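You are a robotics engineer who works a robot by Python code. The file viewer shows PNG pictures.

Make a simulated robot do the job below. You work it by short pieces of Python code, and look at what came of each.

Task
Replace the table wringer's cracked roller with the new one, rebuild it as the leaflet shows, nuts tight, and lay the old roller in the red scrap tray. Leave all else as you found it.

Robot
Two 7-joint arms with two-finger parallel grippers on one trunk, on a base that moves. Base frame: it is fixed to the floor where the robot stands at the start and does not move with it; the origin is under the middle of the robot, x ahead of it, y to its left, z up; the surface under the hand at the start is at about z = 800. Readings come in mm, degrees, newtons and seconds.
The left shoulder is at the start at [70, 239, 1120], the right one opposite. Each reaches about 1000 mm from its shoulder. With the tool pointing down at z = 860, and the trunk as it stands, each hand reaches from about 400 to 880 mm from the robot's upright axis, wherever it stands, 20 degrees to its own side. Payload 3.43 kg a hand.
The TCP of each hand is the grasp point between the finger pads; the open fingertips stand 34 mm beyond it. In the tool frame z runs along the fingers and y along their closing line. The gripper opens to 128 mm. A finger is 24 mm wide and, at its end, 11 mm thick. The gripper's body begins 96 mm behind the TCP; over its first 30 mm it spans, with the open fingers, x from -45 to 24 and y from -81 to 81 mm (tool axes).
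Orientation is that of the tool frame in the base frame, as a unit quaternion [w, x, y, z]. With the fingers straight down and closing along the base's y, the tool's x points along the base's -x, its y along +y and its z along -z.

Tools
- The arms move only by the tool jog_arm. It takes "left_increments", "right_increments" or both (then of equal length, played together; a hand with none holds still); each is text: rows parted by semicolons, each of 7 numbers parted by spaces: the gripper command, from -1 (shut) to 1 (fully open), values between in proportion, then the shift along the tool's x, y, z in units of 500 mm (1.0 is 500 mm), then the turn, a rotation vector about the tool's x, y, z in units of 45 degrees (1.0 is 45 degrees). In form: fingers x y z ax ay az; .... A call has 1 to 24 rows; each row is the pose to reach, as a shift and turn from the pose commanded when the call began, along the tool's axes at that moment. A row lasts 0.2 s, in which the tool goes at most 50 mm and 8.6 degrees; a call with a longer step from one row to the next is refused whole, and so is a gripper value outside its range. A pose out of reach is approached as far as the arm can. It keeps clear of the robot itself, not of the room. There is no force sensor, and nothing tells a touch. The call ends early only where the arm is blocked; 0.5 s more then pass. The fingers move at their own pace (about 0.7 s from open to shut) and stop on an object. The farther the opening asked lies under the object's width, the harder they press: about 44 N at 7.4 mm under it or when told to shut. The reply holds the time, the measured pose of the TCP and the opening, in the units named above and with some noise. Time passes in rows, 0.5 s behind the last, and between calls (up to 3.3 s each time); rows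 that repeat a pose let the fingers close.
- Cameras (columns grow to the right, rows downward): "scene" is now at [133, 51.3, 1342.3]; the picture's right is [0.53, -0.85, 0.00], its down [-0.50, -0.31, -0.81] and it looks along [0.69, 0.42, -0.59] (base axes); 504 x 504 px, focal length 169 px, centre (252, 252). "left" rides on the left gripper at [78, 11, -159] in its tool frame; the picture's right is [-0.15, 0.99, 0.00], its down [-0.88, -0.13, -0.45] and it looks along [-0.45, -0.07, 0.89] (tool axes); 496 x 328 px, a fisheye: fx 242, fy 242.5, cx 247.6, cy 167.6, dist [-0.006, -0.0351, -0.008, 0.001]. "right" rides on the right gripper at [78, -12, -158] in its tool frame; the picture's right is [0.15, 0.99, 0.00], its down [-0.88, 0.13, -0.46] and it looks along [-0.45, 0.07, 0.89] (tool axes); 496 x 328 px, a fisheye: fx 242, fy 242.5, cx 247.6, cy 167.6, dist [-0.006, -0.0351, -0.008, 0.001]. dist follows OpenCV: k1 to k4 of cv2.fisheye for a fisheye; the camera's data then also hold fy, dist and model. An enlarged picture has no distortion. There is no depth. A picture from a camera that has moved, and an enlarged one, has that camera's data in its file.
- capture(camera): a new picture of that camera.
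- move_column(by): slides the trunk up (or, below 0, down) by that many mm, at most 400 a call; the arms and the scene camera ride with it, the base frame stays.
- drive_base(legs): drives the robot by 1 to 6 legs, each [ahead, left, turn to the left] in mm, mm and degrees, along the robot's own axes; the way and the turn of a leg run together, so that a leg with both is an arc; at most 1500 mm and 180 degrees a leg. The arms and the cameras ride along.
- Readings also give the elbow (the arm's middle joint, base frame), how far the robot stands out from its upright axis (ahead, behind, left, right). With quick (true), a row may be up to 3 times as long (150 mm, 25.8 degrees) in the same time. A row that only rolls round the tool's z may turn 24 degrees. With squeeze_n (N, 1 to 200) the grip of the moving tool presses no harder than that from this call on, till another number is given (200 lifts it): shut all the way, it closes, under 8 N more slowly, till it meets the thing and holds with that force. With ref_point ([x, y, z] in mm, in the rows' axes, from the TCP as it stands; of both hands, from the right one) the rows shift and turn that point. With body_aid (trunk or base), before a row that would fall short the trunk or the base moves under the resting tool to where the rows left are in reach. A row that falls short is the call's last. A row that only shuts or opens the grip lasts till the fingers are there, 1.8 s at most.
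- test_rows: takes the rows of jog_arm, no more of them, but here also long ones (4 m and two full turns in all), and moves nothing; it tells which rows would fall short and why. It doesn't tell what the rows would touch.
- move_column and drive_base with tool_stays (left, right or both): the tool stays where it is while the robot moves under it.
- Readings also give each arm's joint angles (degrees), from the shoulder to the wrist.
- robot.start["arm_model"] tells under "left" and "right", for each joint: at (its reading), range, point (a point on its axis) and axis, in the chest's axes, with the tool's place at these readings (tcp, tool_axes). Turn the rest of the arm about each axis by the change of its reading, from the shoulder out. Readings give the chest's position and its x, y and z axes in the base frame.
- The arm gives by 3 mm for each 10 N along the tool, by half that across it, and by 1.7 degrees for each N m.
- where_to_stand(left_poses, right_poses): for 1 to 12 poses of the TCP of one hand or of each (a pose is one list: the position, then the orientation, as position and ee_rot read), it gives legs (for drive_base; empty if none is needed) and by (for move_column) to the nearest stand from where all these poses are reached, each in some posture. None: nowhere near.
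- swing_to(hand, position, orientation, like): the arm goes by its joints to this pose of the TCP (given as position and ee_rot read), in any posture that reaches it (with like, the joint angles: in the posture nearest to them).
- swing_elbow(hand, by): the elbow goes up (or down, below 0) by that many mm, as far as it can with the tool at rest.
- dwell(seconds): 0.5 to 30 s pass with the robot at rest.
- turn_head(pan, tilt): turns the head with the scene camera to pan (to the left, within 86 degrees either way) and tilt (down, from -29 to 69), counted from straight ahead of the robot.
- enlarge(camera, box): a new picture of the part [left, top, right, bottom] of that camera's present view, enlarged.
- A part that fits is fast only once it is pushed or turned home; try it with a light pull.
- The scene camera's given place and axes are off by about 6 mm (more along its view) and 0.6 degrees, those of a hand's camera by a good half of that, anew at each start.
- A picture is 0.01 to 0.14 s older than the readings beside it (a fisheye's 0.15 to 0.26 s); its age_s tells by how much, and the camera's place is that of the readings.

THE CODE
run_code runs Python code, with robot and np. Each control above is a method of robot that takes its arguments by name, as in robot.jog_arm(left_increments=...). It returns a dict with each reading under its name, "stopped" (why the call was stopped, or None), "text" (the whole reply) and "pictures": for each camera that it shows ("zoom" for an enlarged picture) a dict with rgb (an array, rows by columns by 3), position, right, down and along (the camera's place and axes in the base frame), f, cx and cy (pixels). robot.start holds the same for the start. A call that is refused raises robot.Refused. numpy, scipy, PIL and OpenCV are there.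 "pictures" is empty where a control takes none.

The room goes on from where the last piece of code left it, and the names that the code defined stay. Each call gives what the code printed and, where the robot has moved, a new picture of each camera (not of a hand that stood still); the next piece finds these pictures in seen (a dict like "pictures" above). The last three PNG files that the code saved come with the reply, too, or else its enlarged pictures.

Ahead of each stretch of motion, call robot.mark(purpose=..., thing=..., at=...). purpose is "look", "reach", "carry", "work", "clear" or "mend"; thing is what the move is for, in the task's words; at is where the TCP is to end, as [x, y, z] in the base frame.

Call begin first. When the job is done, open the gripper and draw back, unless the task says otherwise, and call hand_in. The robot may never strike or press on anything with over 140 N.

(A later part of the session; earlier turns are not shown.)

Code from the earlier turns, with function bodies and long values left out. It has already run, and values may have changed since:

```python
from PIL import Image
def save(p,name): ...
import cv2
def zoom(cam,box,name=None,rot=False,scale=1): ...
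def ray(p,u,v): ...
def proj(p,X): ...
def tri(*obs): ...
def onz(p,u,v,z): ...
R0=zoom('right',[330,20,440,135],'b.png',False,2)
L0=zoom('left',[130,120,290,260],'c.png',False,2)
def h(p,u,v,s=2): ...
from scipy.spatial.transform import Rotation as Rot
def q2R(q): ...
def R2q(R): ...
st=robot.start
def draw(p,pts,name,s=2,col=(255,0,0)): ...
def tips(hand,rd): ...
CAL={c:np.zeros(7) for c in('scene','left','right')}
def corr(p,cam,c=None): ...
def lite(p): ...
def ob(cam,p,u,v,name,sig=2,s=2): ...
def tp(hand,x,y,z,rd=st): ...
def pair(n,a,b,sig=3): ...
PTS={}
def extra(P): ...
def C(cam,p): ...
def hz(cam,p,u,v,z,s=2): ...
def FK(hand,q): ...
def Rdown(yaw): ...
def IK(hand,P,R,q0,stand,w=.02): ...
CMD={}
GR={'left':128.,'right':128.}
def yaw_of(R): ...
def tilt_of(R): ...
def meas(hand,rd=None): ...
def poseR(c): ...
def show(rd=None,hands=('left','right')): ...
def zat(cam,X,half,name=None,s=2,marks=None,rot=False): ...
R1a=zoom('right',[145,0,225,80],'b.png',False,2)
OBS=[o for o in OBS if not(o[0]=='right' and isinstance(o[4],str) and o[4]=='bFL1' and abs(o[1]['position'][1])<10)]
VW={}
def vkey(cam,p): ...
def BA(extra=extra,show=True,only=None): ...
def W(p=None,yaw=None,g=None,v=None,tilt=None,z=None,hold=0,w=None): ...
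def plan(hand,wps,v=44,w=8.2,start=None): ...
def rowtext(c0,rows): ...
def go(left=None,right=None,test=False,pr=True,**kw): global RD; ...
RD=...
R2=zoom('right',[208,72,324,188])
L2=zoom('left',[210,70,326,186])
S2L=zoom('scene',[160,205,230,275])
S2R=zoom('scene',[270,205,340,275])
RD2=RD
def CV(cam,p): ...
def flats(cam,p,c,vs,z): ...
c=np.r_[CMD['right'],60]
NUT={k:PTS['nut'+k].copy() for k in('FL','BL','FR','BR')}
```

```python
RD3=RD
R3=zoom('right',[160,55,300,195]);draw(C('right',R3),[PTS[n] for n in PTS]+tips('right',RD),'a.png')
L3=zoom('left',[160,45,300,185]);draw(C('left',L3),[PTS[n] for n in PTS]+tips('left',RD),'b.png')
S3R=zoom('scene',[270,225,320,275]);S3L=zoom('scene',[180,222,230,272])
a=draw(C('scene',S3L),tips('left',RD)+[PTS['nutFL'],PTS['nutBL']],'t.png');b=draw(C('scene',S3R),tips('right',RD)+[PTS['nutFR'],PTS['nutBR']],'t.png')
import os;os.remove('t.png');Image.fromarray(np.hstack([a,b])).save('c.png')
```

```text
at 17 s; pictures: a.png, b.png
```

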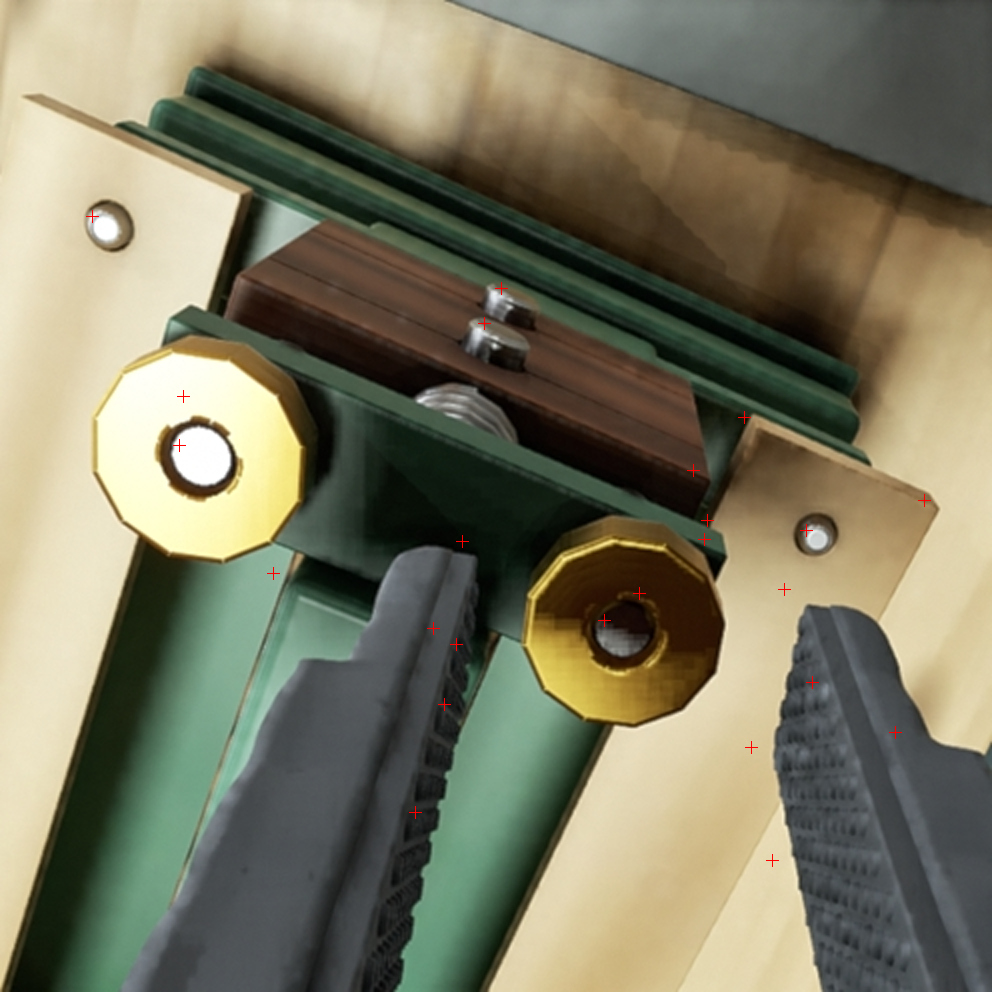

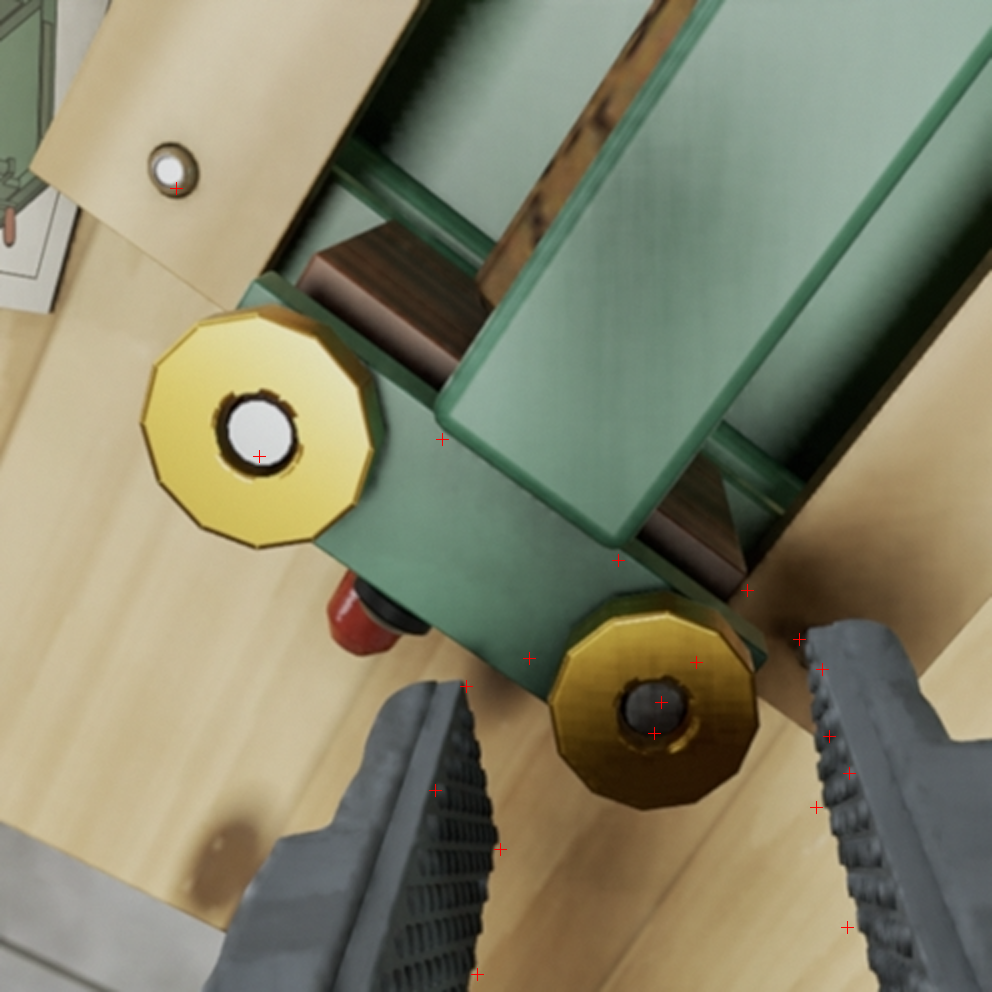

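```python
np.set_printoptions(precision=2,suppress=True)
def rel(hand,p,rd):
    R=q2R(rd[hand+'_ee_rot']);return R.T@(p['position']-rd[hand+'_position']),np.degrees(Rot.from_matrix(R.T@np.c_[p['right'],p['down'],p['along']]).as_rotvec())
for p,rd in[(R0,st),(R2,RD2),(R3,RD3),(RD3['pictures']['right'],RD3),(seen['right'],RD3)]:print('R',*rel('right',p,rd),p['position'],p['age_s'])
for p,rd in[(L0,st),(L2,RD2),(L3,RD3),(RD3['pictures']['left'],RD3),(seen['left'],RD3)]:print('L',*rel('left',p,rd),p['position'],p['age_s'])
for i in range(3):
    r=robot.capture(camera='right');print(r['pictures']['right']['position'],r['text'])
```

```text
Traceback (most recent call last):
  File "code25", line 5, in <module>
    for p,rd in[(R0,st),(R2,RD2),(R3,RD3),(RD3['pictures']['right'],RD3),(seen['right'],RD3)]:print('R',*rel('right',p,rd),p['position'],p['age_s'])
                                           ~~~~~~~~~~~~~~~^^^^^^^^^
KeyError: 'right'
at 17 s; pictures: none, as the robot has not moved
```

```python
for p,rd in[(R0,st),(R2,RD2),(R3,RD3),(seen['right'],RD3)]:print('R',*rel('right',p,rd),p['position'],p['age_s'])
for p,rd in[(L0,st),(L2,RD2),(L3,RD3),(seen['left'],RD3)]:print('L',*rel('left',p,rd),p['position'],p['age_s'])
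for i in range(3):
    r=robot.capture(camera='right');print(r['pictures']['right']['position'],r['text'])
a=draw(C('scene',S3L),tips('left',RD)+[PTS['nutFL'],PTS['nutBL']],'c.png');b=draw(C('scene',S3R),tips('right',RD)+[PTS['nutFR'],PTS['nutBR']],'b.png')
```

```text
R [  80.61  -12.1  -156.84] [-22.32 -19.45  79.92] [ 621.9   -2.3 1274.6] 0.185
R [  77.14  -11.66 -157.02] [-22.5  -19.35  79.82] [ 543.9  237.9 1293.7] 0.2
R [  78.48   -9.43 -157.76] [-22.35 -19.33  79.87] [ 622.2  102.8 1247.3] 0.193
R [  78.48   -9.43 -157.76] [-22.35 -19.33  79.87] [ 622.2  102.8 1247.3] 0.193
L [  75.9    10.18 -159.22] [-20.02 -23.06  96.41] [ 293.   574.3 1286. ] 0.17
L [  76.5    11.73 -160.39] [-19.96 -23.28  96.47] [ 502.9  558.9 1305.3] 0.185
L [  77.4    11.2  -159.34] [-20.   -23.2   96.37] [ 575.1  429.6 1249.5] 0.178
L [  77.4    11.2  -159.34] [-20.   -23.2   96.37] [ 575.1  429.6 1249.5] 0.178
[ 622.2  102.8 1247.3] taken
[ 622.2  102.8 1247.3] taken
[ 622.2  102.8 1247.3] taken
at 17 s; pictures: c.png, b.png
```

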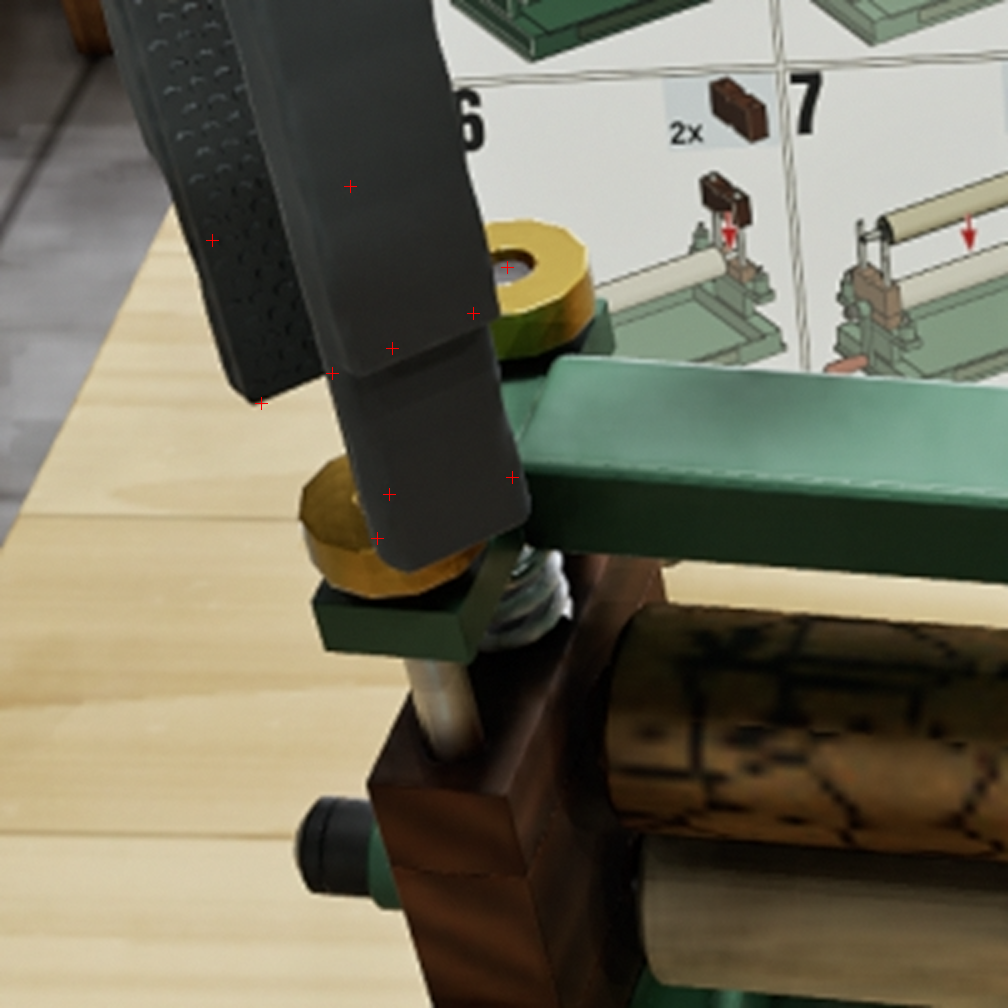

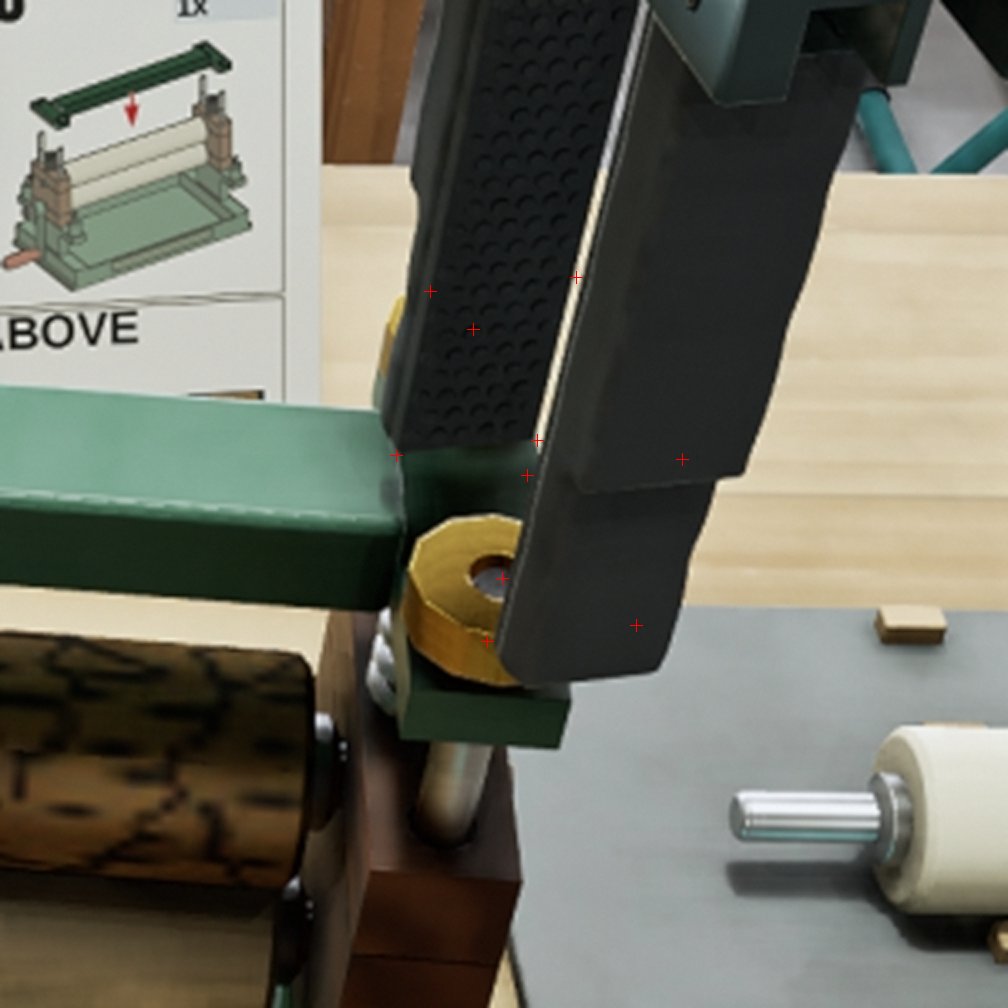

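```python
MT={'right':np.array([78,-12,-158.]),'left':np.array([78,11,-159.])}
MR={'right':Rot.from_rotvec(np.radians([-22.39,-19.38,79.87])).as_matrix(),'left':Rot.from_rotvec(np.radians([-19.99,-23.18,96.42])).as_matrix()}
def fuse(hand,p,rd,cmd=None):
    Rc=Rot.from_matrix(np.c_[p['right'],p['down'],p['along']]).as_matrix()@MR[hand].T
    R=Rot.from_matrix([Rc,q2R(rd[hand+'_ee_rot'])]).mean().as_matrix()
    Ps=[p['position']-R@MT[hand],np.array(rd[hand+'_position'])]+([] if cmd is None else [np.array(cmd[:3])])
    return np.mean(Ps,0),R,np.array(Ps)
def setpose(hand,p,P,R):
    q=dict(p);q['position']=P+R@MT[hand];q['right'],q['down'],q['along']=(R@MR[hand]).T;q['P']=P;q['R']=R;return q
rd1={'right_position':[691,327.2,1217.6],'right_ee_rot':[0,-0.134,0.991,-0.001]}
FU={}
for hand,p,rd,cmd in[('right',R0,st,[701.9,8.8,1116.5]),('left',L0,st,[370.1,564.7,1125.7]),('right',R1a,rd1,None),('right',R2,RD2,[577.9,170.3,1137.2]),('left',L2,RD2,[514.6,483.4,1145]),('right',R3,RD3,CMD['right']),('left',L3,RD3,CMD['left'])]:
    FU[vkey(hand,p)]=fuse(hand,p,rd,cmd);print(hand,FU[vkey(hand,p)][2].tolist().__repr__()[:0],FU[vkey(hand,p)][2].round(1).tolist())
for n,uv in dict(nutFR=(625,631),nutBR=(199,457),pinFR=(817,538),pinBR=(105,227),capFR=(709,481),bFR1=(939,508),bFR2=(757,427),plT=(726,556),axUR=(497,331)).items(): ob('right',R3,*uv,n,5 if n[:2]in('ax',) else 2.5)
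for n,uv in dict(nutFL=(654,710),nutBL=(258,434),pinBL=(169,171),capFLi=(746,569),beamFL=(617,540),beamBL=(443,415)).items(): ob('left',L3,*uv,n,4 if n[:4]in('beam',) else 2.5)
NEW=[]
for cam,p,u,v,n,s in OBS:
    if cam!='scene':
        P,R,_=FU[vkey(cam,p)]
        if not isinstance(n,str):
            n=P+R@(q2R(st[cam+'_ee_rot']).T@(n-st[cam+'_position']));s=s*.6
        p=setpose(cam,p,P,R)
    elif not isinstance(n,str): s=s*1.5
    NEW.append((cam,p,u,v,n,s))
OBS=NEW;VW.clear()
import inspect
def FP(hand,p):
    P,R,_=FU[vkey(hand,p)];return setpose(hand,p,P,R)
for hand,p,L in[('right',R3,[(476,555,12,-22),(807,606,12,22)]),('left',L3,[(464,681,12,-22),(806,630,12,22)])]:
    q=FP(hand,p)
    for u,v,x,y in L: ob(hand,q,u,v,q['P']+q['R']@[x,y,34],3)
q=FP('right',R3);ob('scene',S3R,401,449,q['P']+q['R']@[-12,-22,34],6);ob('scene',S3R,535,437,q['P']+q['R']@[12,-22,34],6)
ob('scene',S3R,498,577,'nutFR',3);ob('scene',S3R,373,870,'capFRi',3);ob('scene',S3R,521,881,'capFR',3)
q=FP('left',L3);ob('scene',S3L,257,404,q['P']+q['R']@[-12,-22,34],6);ob('scene',S3L,367,782,'capFL',3);ob('scene',S3L,505,796,'capFLi',3)
BA(only=('nut','pin','beam','pl','cap','T_FL','ax','M_'))
```

```text
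right  [[699.6, 9.5, 1116.4], [702.2, 9.8, 1117.6], [701.9, 8.8, 1116.5]]
left  [[370.9, 563.1, 1127.0], [368.9, 563.8, 1126.8], [370.1, 564.7, 1125.7]]
right  [[689.4, 328.5, 1218.5], [691.0, 327.2, 1217.6]]
right  [[578.8, 167.7, 1135.5], [578.1, 168.4, 1136.4], [577.9, 170.3, 1137.2]]
left  [[516.1, 481.4, 1146.2], [515.1, 482.7, 1144.8], [514.6, 483.4, 1145.0]]
right  [[575.6, 166.8, 1089.4], [577.7, 168.5, 1089.7], [578.7, 168.7, 1090.0]]
left  [[515.7, 481.8, 1090.7], [516.3, 481.6, 1090.3], [513.9, 481.8, 1090.0]]
scene [-6.28, 3.98, 5.32, -0.48, -0.04, -0.34, -0.01] [1.42, 1.79, 1.38, 0.18, 0.13, 0.07, 0.19]
left [-1.22, 1.42, 9.39, 0.13, -0.17, 0.14, -0.02] [0.63, 0.6, 0.75, 0.16, 0.16, 0.15, 0.2]
right [-0.82, 4.12, -4.58, 0.29, 0.33, -0.02, -0.01] [0.44, 0.45, 0.7, 0.11, 0.1, 0.08, 0.19]
M_BL [835.02 175.56 802.79] [2.19 1.74 2.14]
M_FL [452.51  61.61 802.8 ] [1.22 1.07 2.05]
T_FL [274.64 640.09 799.3 ] [1.4  1.74 2.26]
axLR [613.28 158.39 920.21] [0.99 0.79 1.72]
axUR [613.37 158.38 964.18] [0.81 0.7  1.48]
beamBL [ 561.87  476.12 1039.53] [0.5  0.55 0.92]
beamBR [ 620.86  192.69 1038.75] [0.63 0.52 0.79]
beamFL [ 534.27  470.05 1038.86] [0.49 0.53 0.9 ]
beamFR [ 592.97  186.53 1038.87] [0.49 0.46 0.76]
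capBRi [649.74 195.89 984.66] [0.93 0.7  3.03]
capFL [500.02 491.48 986.45] [0.51 0.53 0.77]
capFLi [505.33 466.68 985.63] [0.49 0.51 0.73]
capFR [569.51 154.07 986.52] [0.49 0.4  0.73]
capFRi [564.18 178.48 985.88] [0.5  0.42 0.8 ]
nutBL [ 576.37  494.17 1045.19] [0.44 0.48 0.62]
nutBR [ 640.63  181.42 1045.09] [0.41 0.35 0.6 ]
nutFL [ 514.04  481.45 1045.29] [0.39 0.44 0.59]
nutFR [ 578.21  168.67 1044.98] [0.38 0.35 0.56]
pinBL [621.47 503.32 937.67] [0.62 0.67 1.42]
pinBR [685.69 190.58 937.5 ] [0.59 0.47 1.42]
pinFL [468.82 472.32 938.09] [0.48 0.53 0.74]
pinFR [533.16 159.51 938.07] [0.47 0.42 0.74]
plB [ 569.42  153.32 1019.51] [0.6  0.5  0.77]
plT [ 569.7   153.89 1030.23] [0.52 0.43 0.76]
cost 34.5 [('right', 'tip', [2.3, 0.4])]
views max [0.43, 0.41, 0.21, 0.06, 0.05, 0.01]
at 17 s; pictures: none, as the robot has not moved
```

```python
def toolcam(hand,p):
    q=setpose(hand,p,np.zeros(3),np.eye(3));return corr(q,hand)
def intool(hand,p,u,v,zt,s=2): return onz(*h(toolcam(hand,p),u,v,s),zt)
def off(hand,p,u,v,zw,s=2,zh=None):
    # base-frame offset of a seen point (at height zw) from the TCP
    Rc=Rot.from_matrix(np.c_[p['right'],p['down'],p['along']]).as_matrix()@MR[hand].T
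    R=Rot.from_matrix([Rc,q2R(RD[hand+'_ee_rot'])]).mean().as_matrix()
    if zh is None: zh=np.mean([(p['position']-R@MT[hand])[2],RD[hand+'_position'][2],CMD[hand][2]])
    q=corr(setpose(hand,p,np.array([0,0,zh]),R),hand);return onz(*h(q,u,v,s),zw)[:2]
oR=off('right',R3,625,631,1045.1);oL=off('left',L3,654,710,1045.2)
print(oR,oL,CMD['right'][:2]+oR,CMD['left'][:2]+oL)
print(intool('right',R3,625,631,44.6),intool('left',L3,654,710,45.1))
print(off('right',R3,199,457,1045.1)-oR,off('left',L3,258,434,1045.2)-oL)
```

```text
[ 0.76 -0.07] [-0.77 -0.8 ] [579.41 168.58] [513.15 481.04]
[ 0.44 -0.9  44.6 ] [-0.11  1.07 45.1 ]
[62.48 12.97] [62.08 12.84]
at 17 s; pictures: none, as the robot has not moved
```

```python
AX={'FR':np.array([579.4,168.6]),'FL':np.array([513.1,481.1])}
AX['BR']=AX['FR']+[62.5,12.9];AX['BL']=AX['FL']+[62.4,12.8]
robot.mark(purpose='reach',thing='front nuts',at=[579.4,168.6,1074.5])
go(left=plan('left',[W([*AX['FL'],1074.5],hold=1),W(g=0)],v=12),right=plan('right',[W([*AX['FR'],1074.3],hold=1),W(g=0)],v=12))
def look(name='a.png',half=60,s=1,hands=('left','right'),cy=140):
    o={k:zoom(k,[248-half,cy-half,248+half,cy+half]) for k in hands}
    Image.fromarray(np.hstack([cv2.resize(o[k]['rgb'],None,fx=s,fy=s,interpolation=cv2.INTER_CUBIC) for k in hands])).save(name);return o
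def slook(name='b.png',s=1,half=22):
    full=robot.capture(camera='scene')['pictures']['scene'];o={}
    for k,X in(('left',[545,488,1035]),('right',[609,175,1035])):
        u,v=proj(C('scene',full),X);o[k]=zoom('scene',[u-half,v-half,u+half,v+half])
    Image.fromarray(np.hstack([cv2.resize(o[k]['rgb'],None,fx=s,fy=s,interpolation=cv2.INTER_CUBIC) for k in o])).save(name);return o
V4=look(s=2,half=45,cy=148);S4=slook(s=2)
```

```text
t 18.9 stopped None chest [22.3, 136.3, 1214.8] base [17.7, 131.3, 15.6]
  left [513.0, 482.9, 1074.6, 146.9, 0.3, 0.0] err [-0.1, 1.8, 0.1, 0.2, 0.25, 0.04] w 28.8 j [95, 41, -81, 108, 97, -100, -160]
  right [579.6, 167.3, 1076.4, 116.7, 0.3, -0.0] err [0.2, -1.3, 2.1, -0.04, 0.26, -0.02] w 27.6 j [126, 26, -123, 110, -63, 67, 147]
at 19 s; pictures: scene, right, left, a.png
```

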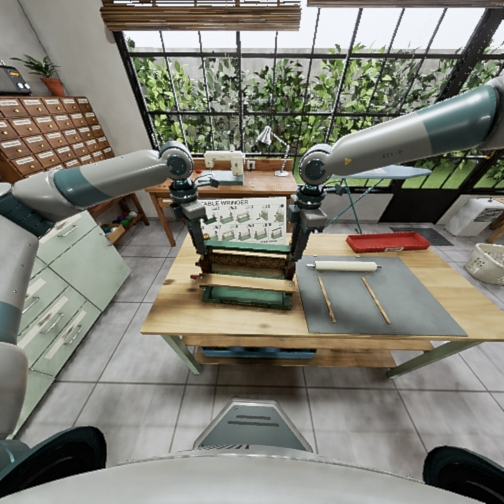

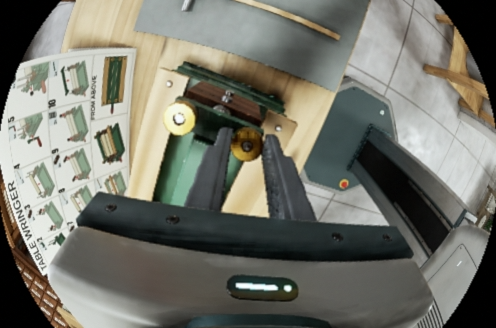

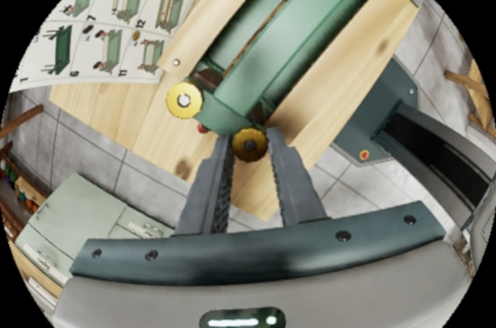

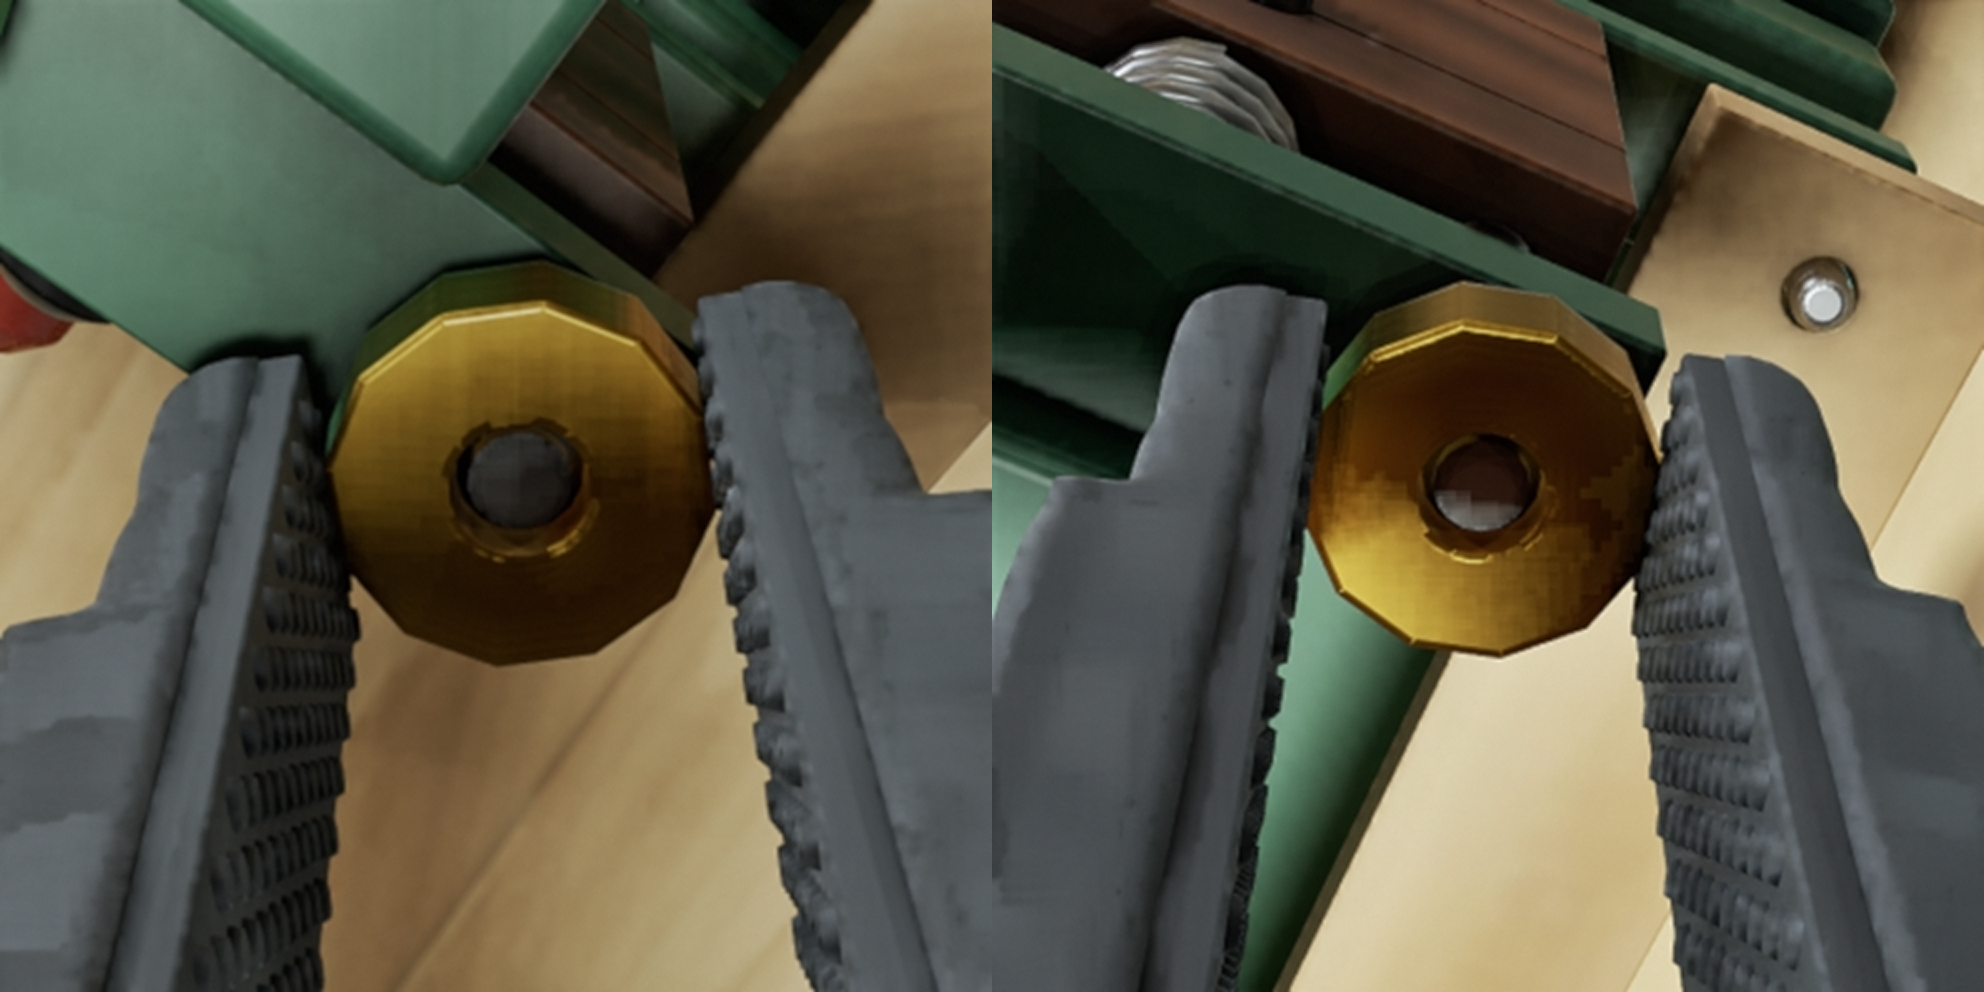

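```python
def slook(name='b.png',s=1.9,half=22):
    full=robot.capture(camera='scene')['pictures']['scene'];o={}
    for k,X in(('left',[545,488,1035]),('right',[609,175,1035])):
        u,v=proj(C('scene',full),X);o[k]=zoom('scene',[int(u)-half,int(v)-half,int(u)+half,int(v)+half])
    Image.fromarray(np.hstack([cv2.resize(o[k]['rgb'],None,fx=s,fy=s,interpolation=cv2.INTER_CUBIC) for k in o])).save(name);return o
def camtcp(hand,p=None):
    p=p or robot.capture(camera=hand)['pictures'][hand]
    Rc=Rot.from_matrix(np.c_[p['right'],p['down'],p['along']]).as_matrix()@MR[hand].T
    return p['position']-Rc@MT[hand]
print(camtcp('left'),camtcp('right'))
robot.mark(purpose='work',thing='front nuts',at=[579.4,168.6,1075])
def turn(hand,d,dz=0,w=20,start=None):
    c=np.r_[CMD[hand],GR[hand]] if start is None else start
    return plan(hand,[W(yaw=c[3]+d,z=c[2]+dz)],w=w,start=c)
go(left=turn('left',150,.5,w=17),right=turn('right',150,.5,w=17),quick=True)
print(camtcp('left'),camtcp('right'))
V5=look(s=2,half=45,cy=148);S5=slook()
```

```text
[ 513.02  480.69 1075.26] [ 577.33  166.48 1076.21]
t 21.5 stopped None chest [23.8, 134.0, 1213.5] base [17.8, 131.3, 15.6]
  left [517.2, 476.5, 1076.7, -63.2, -1.2, -0.9] err [4.1, -4.6, 1.7, 0.05, -1.21, -0.87] w 26.8 j [100, 42, -87, 108, 100, -95, -11]
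  right [577.1, 169.6, 1076.5, -93.6, 0.9, 0.2] err [-2.3, 1.0, 1.7, -0.27, 0.9, 0.22] w 27.0 j [112, 31, -104, 110, -73, 81, 4]
[ 519.34  475.   1077.07] [ 577.69  170.02 1076.41]
at 21 s; pictures: scene, right, left, a.png, b.png
```

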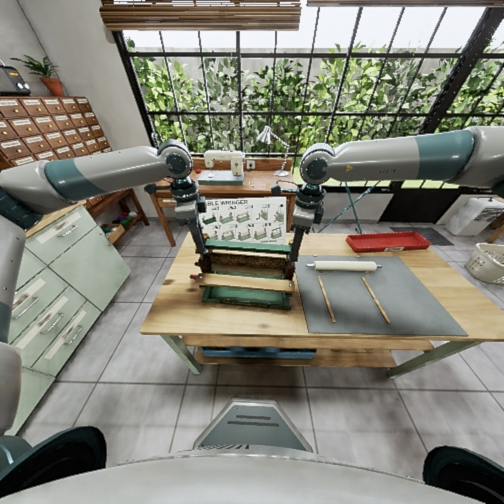

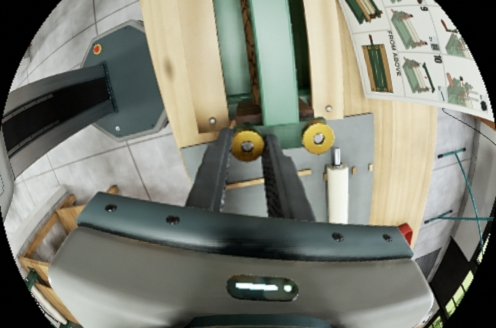

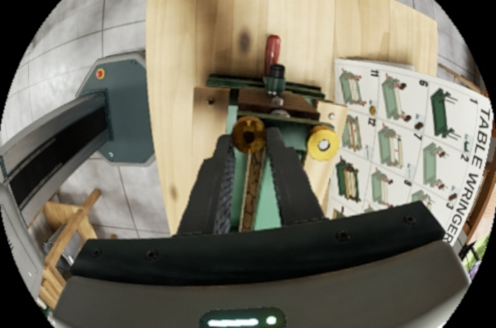

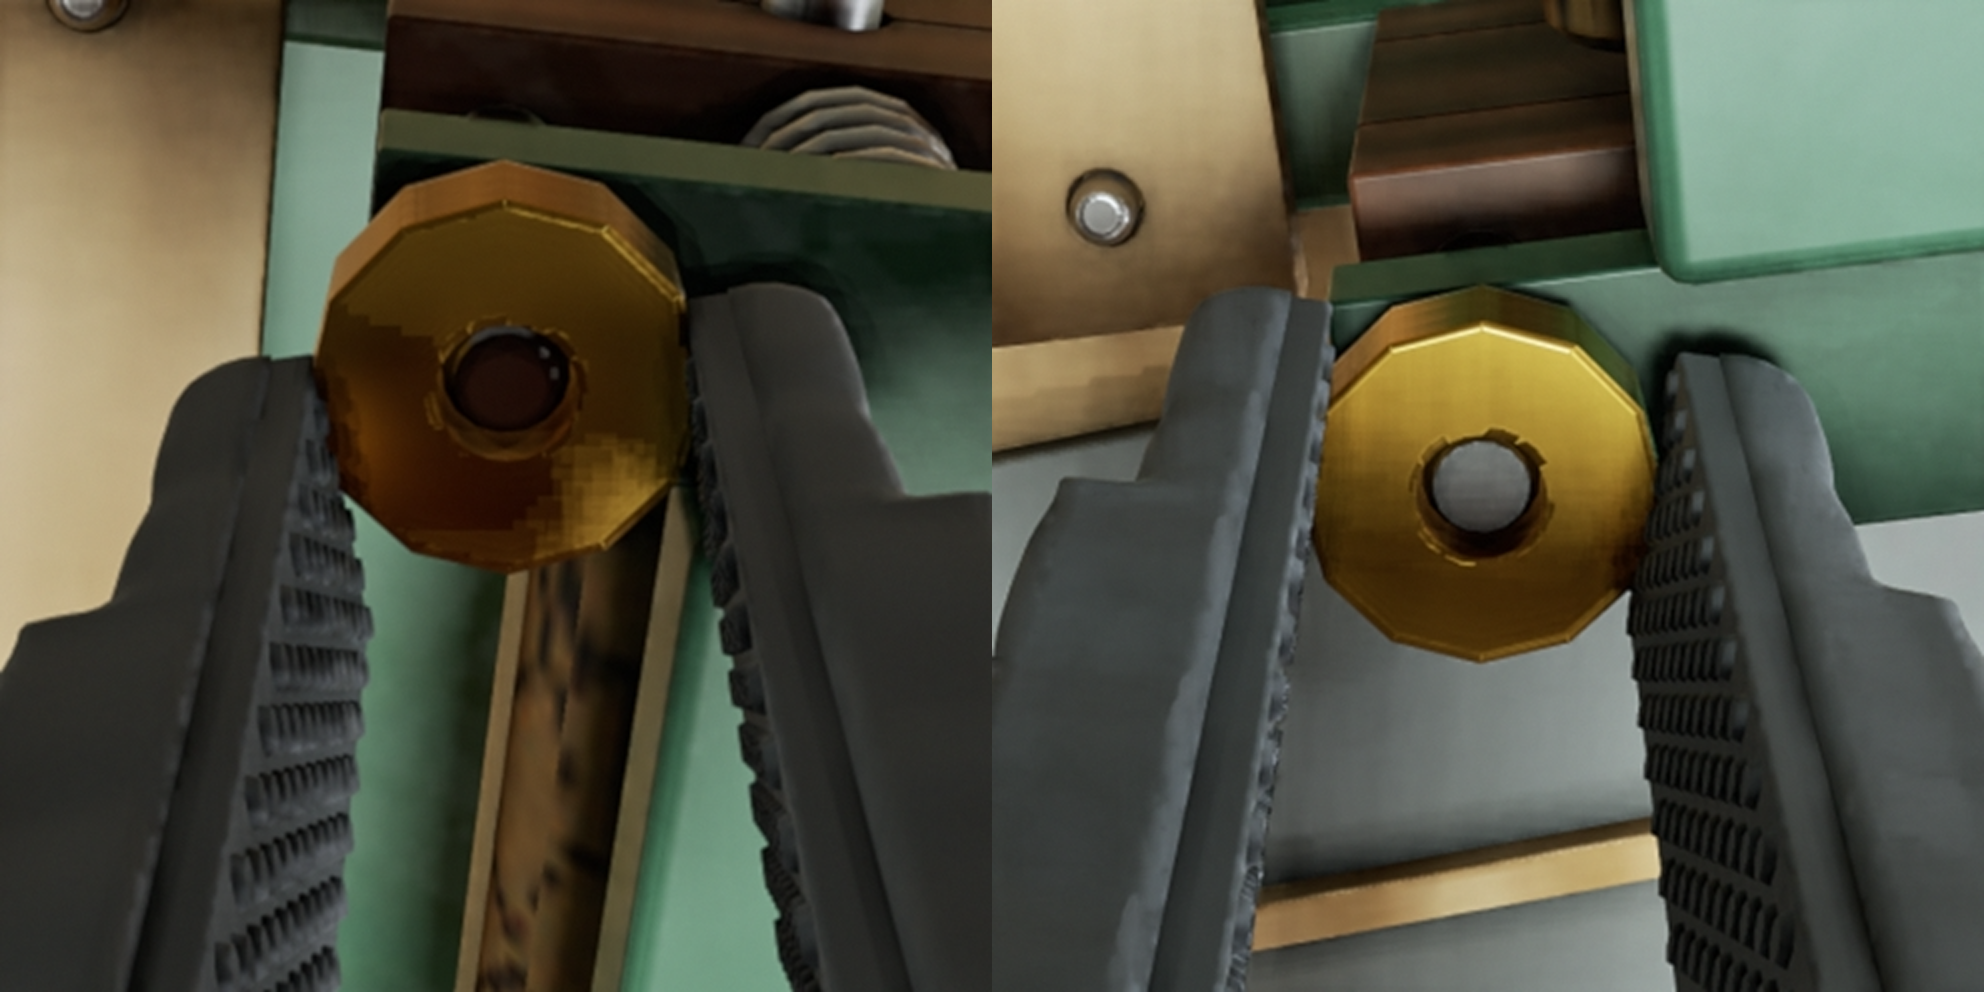

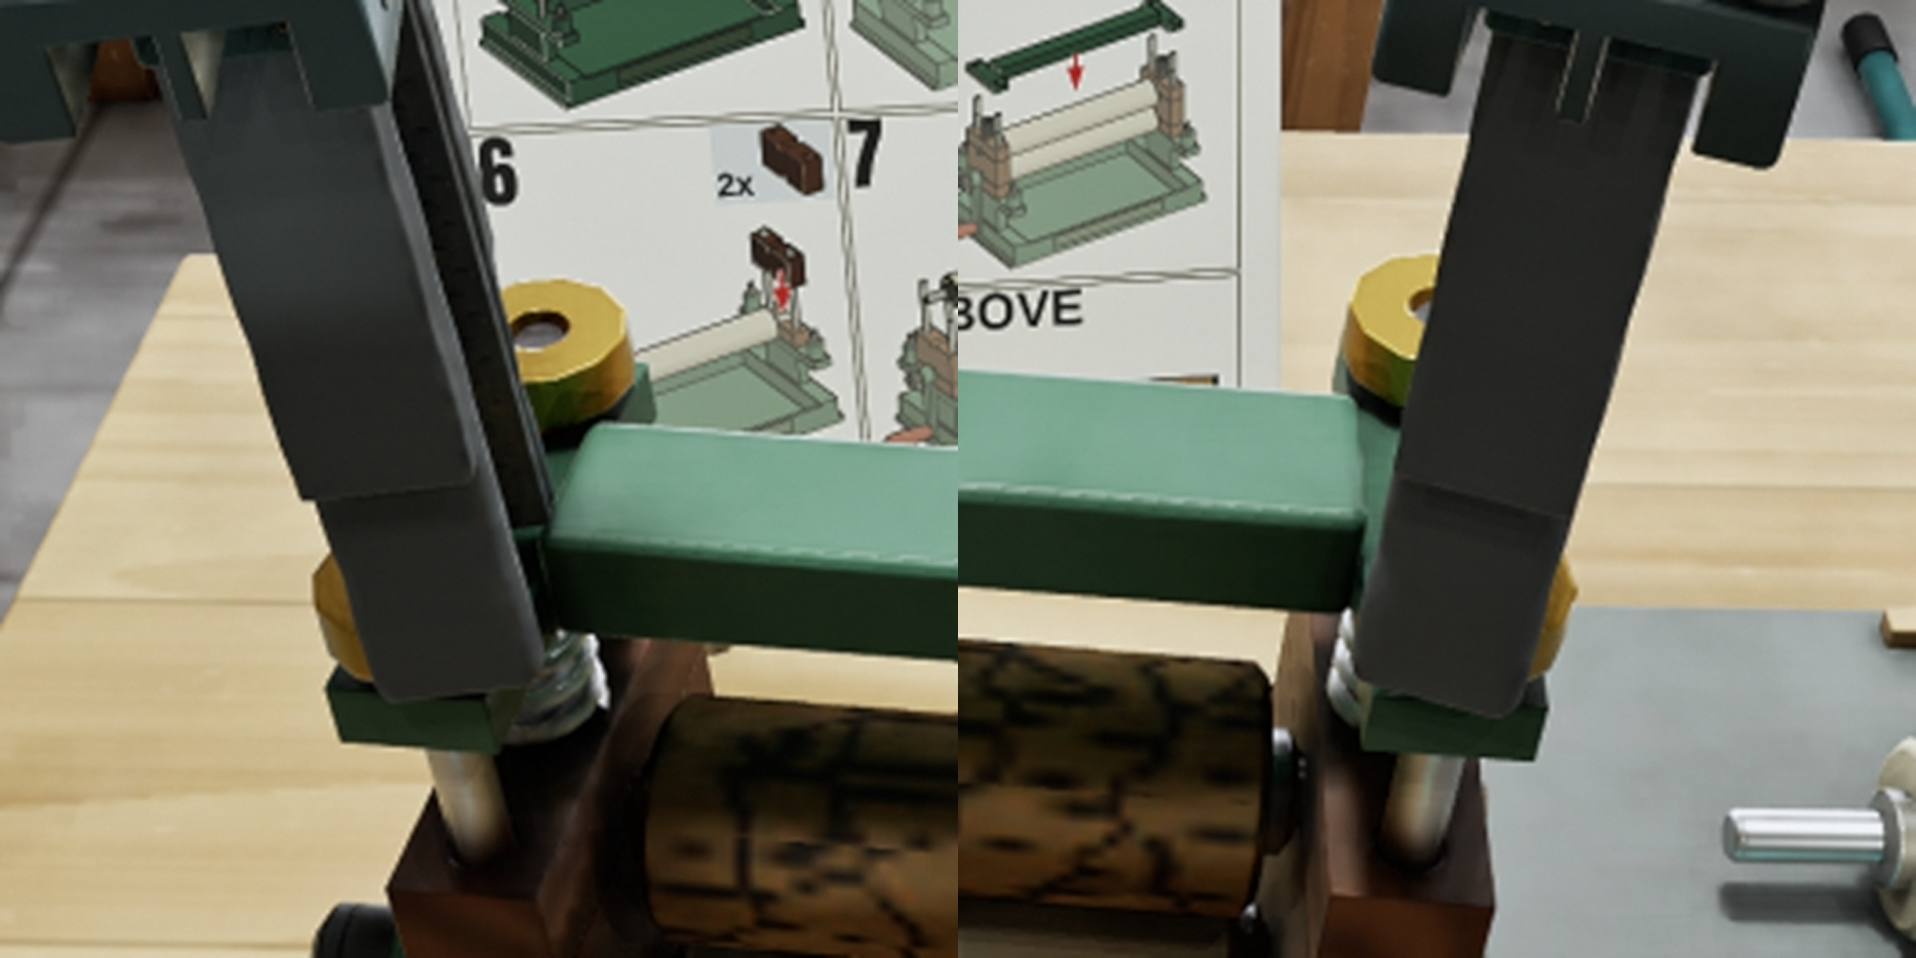

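```python
def crop(p,u,v,r,s=4):
    im=p['rgb'][v-r:v+r,u-r:u+r];return cv2.resize(np.ascontiguousarray(im),None,fx=s,fy=s,interpolation=cv2.INTER_CUBIC)
Image.fromarray(np.vstack([np.hstack([crop(V4['left'],262,246,50,8),crop(V5['left'],254,196,50,8)]),np.hstack([crop(V4['right'],245,248,50,8),crop(V5['right'],245,248,50,8)])])).save('a.png')
S5b=zoom('scene',[180,225,320,330],'b.png',False,2);draw(C('scene',S5b),[PTS[n] for n in PTS],'b.png');
```

```text
at 21 s; pictures: a.png, b.png
```

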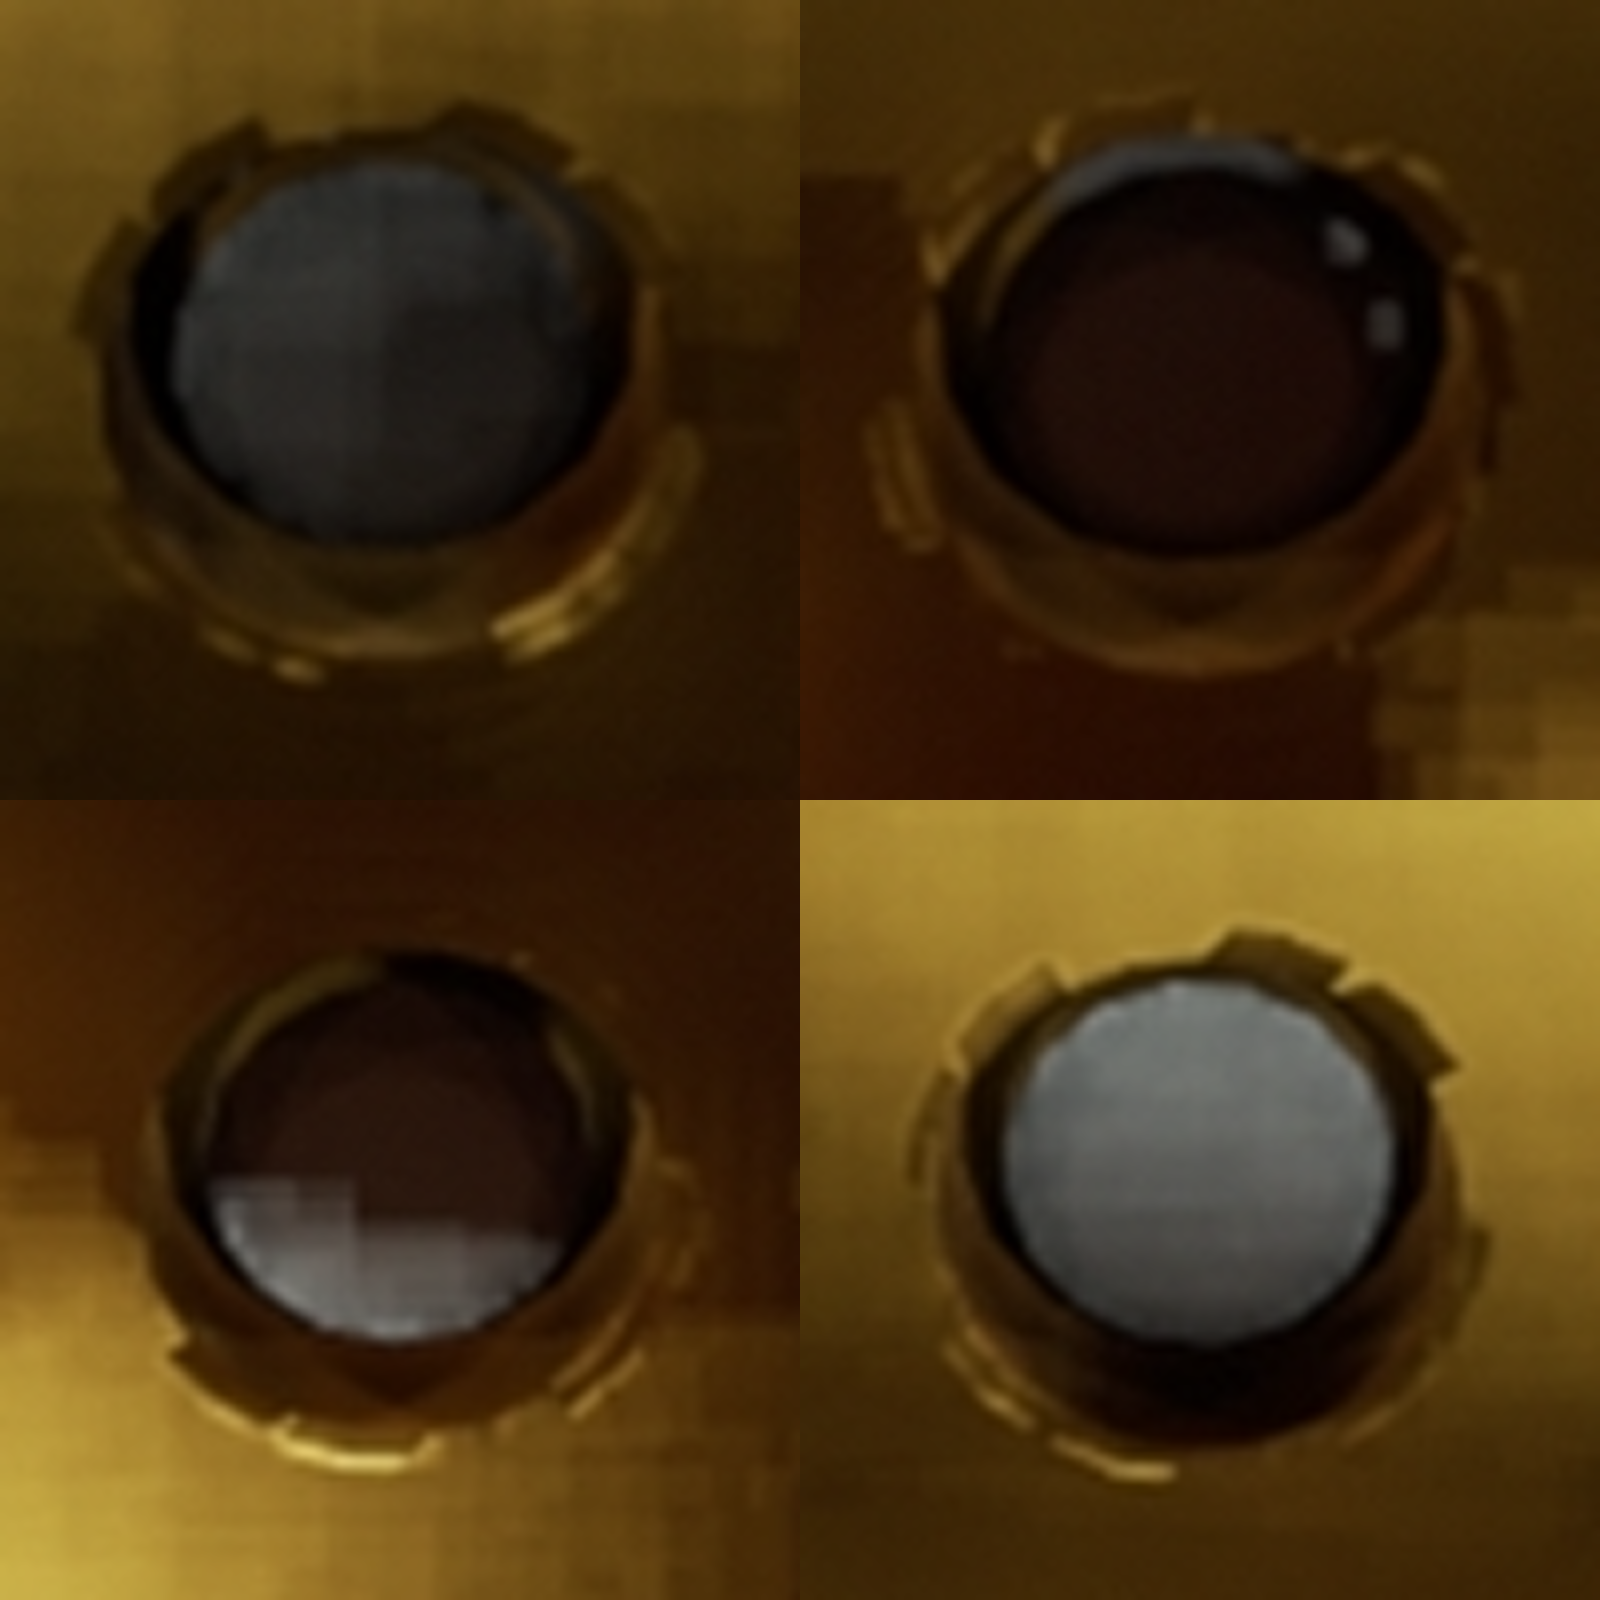

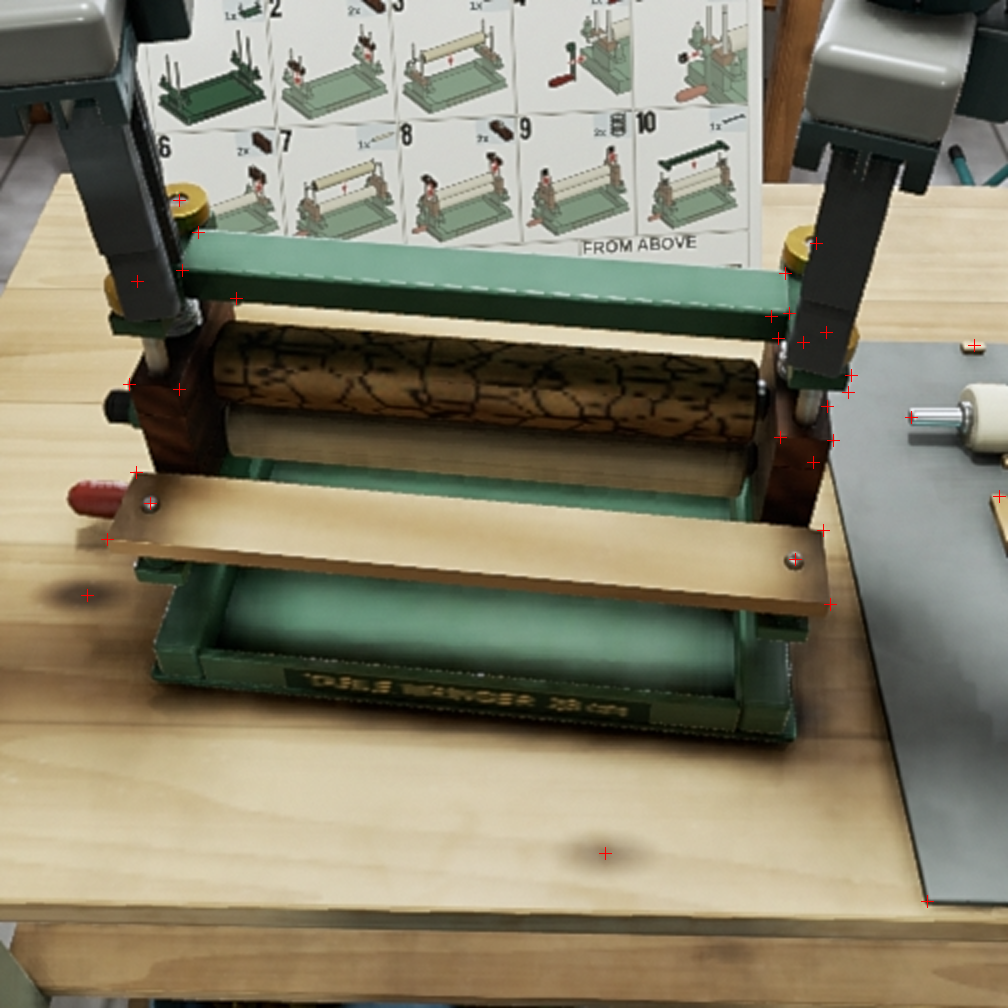

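```python
robot.mark(purpose='mend',thing='front left nut',at=[513.5,481.1,1077.3])
go(left=plan('left',[W(g=42),W([*AX['FL'],1077.3],hold=1),W(g=0)]))
print(camtcp('left'))
V6=look(s=2,half=45,cy=148,hands=('left',));S6=slook()
```

```text
t 23.0 stopped None chest [21.5, 135.6, 1212.7] base [17.7, 131.2, 15.6]
  left [512.9, 483.7, 1076.2, -63.2, 0.1, -0.1] err [-0.2, 2.6, -1.1, 0.12, 0.1, -0.06] w 26.7 j [100, 42, -88, 108, 100, -96, -11]
[ 515.81  482.09 1078.69]
at 23 s; pictures: scene, left, a.png, b.png
```

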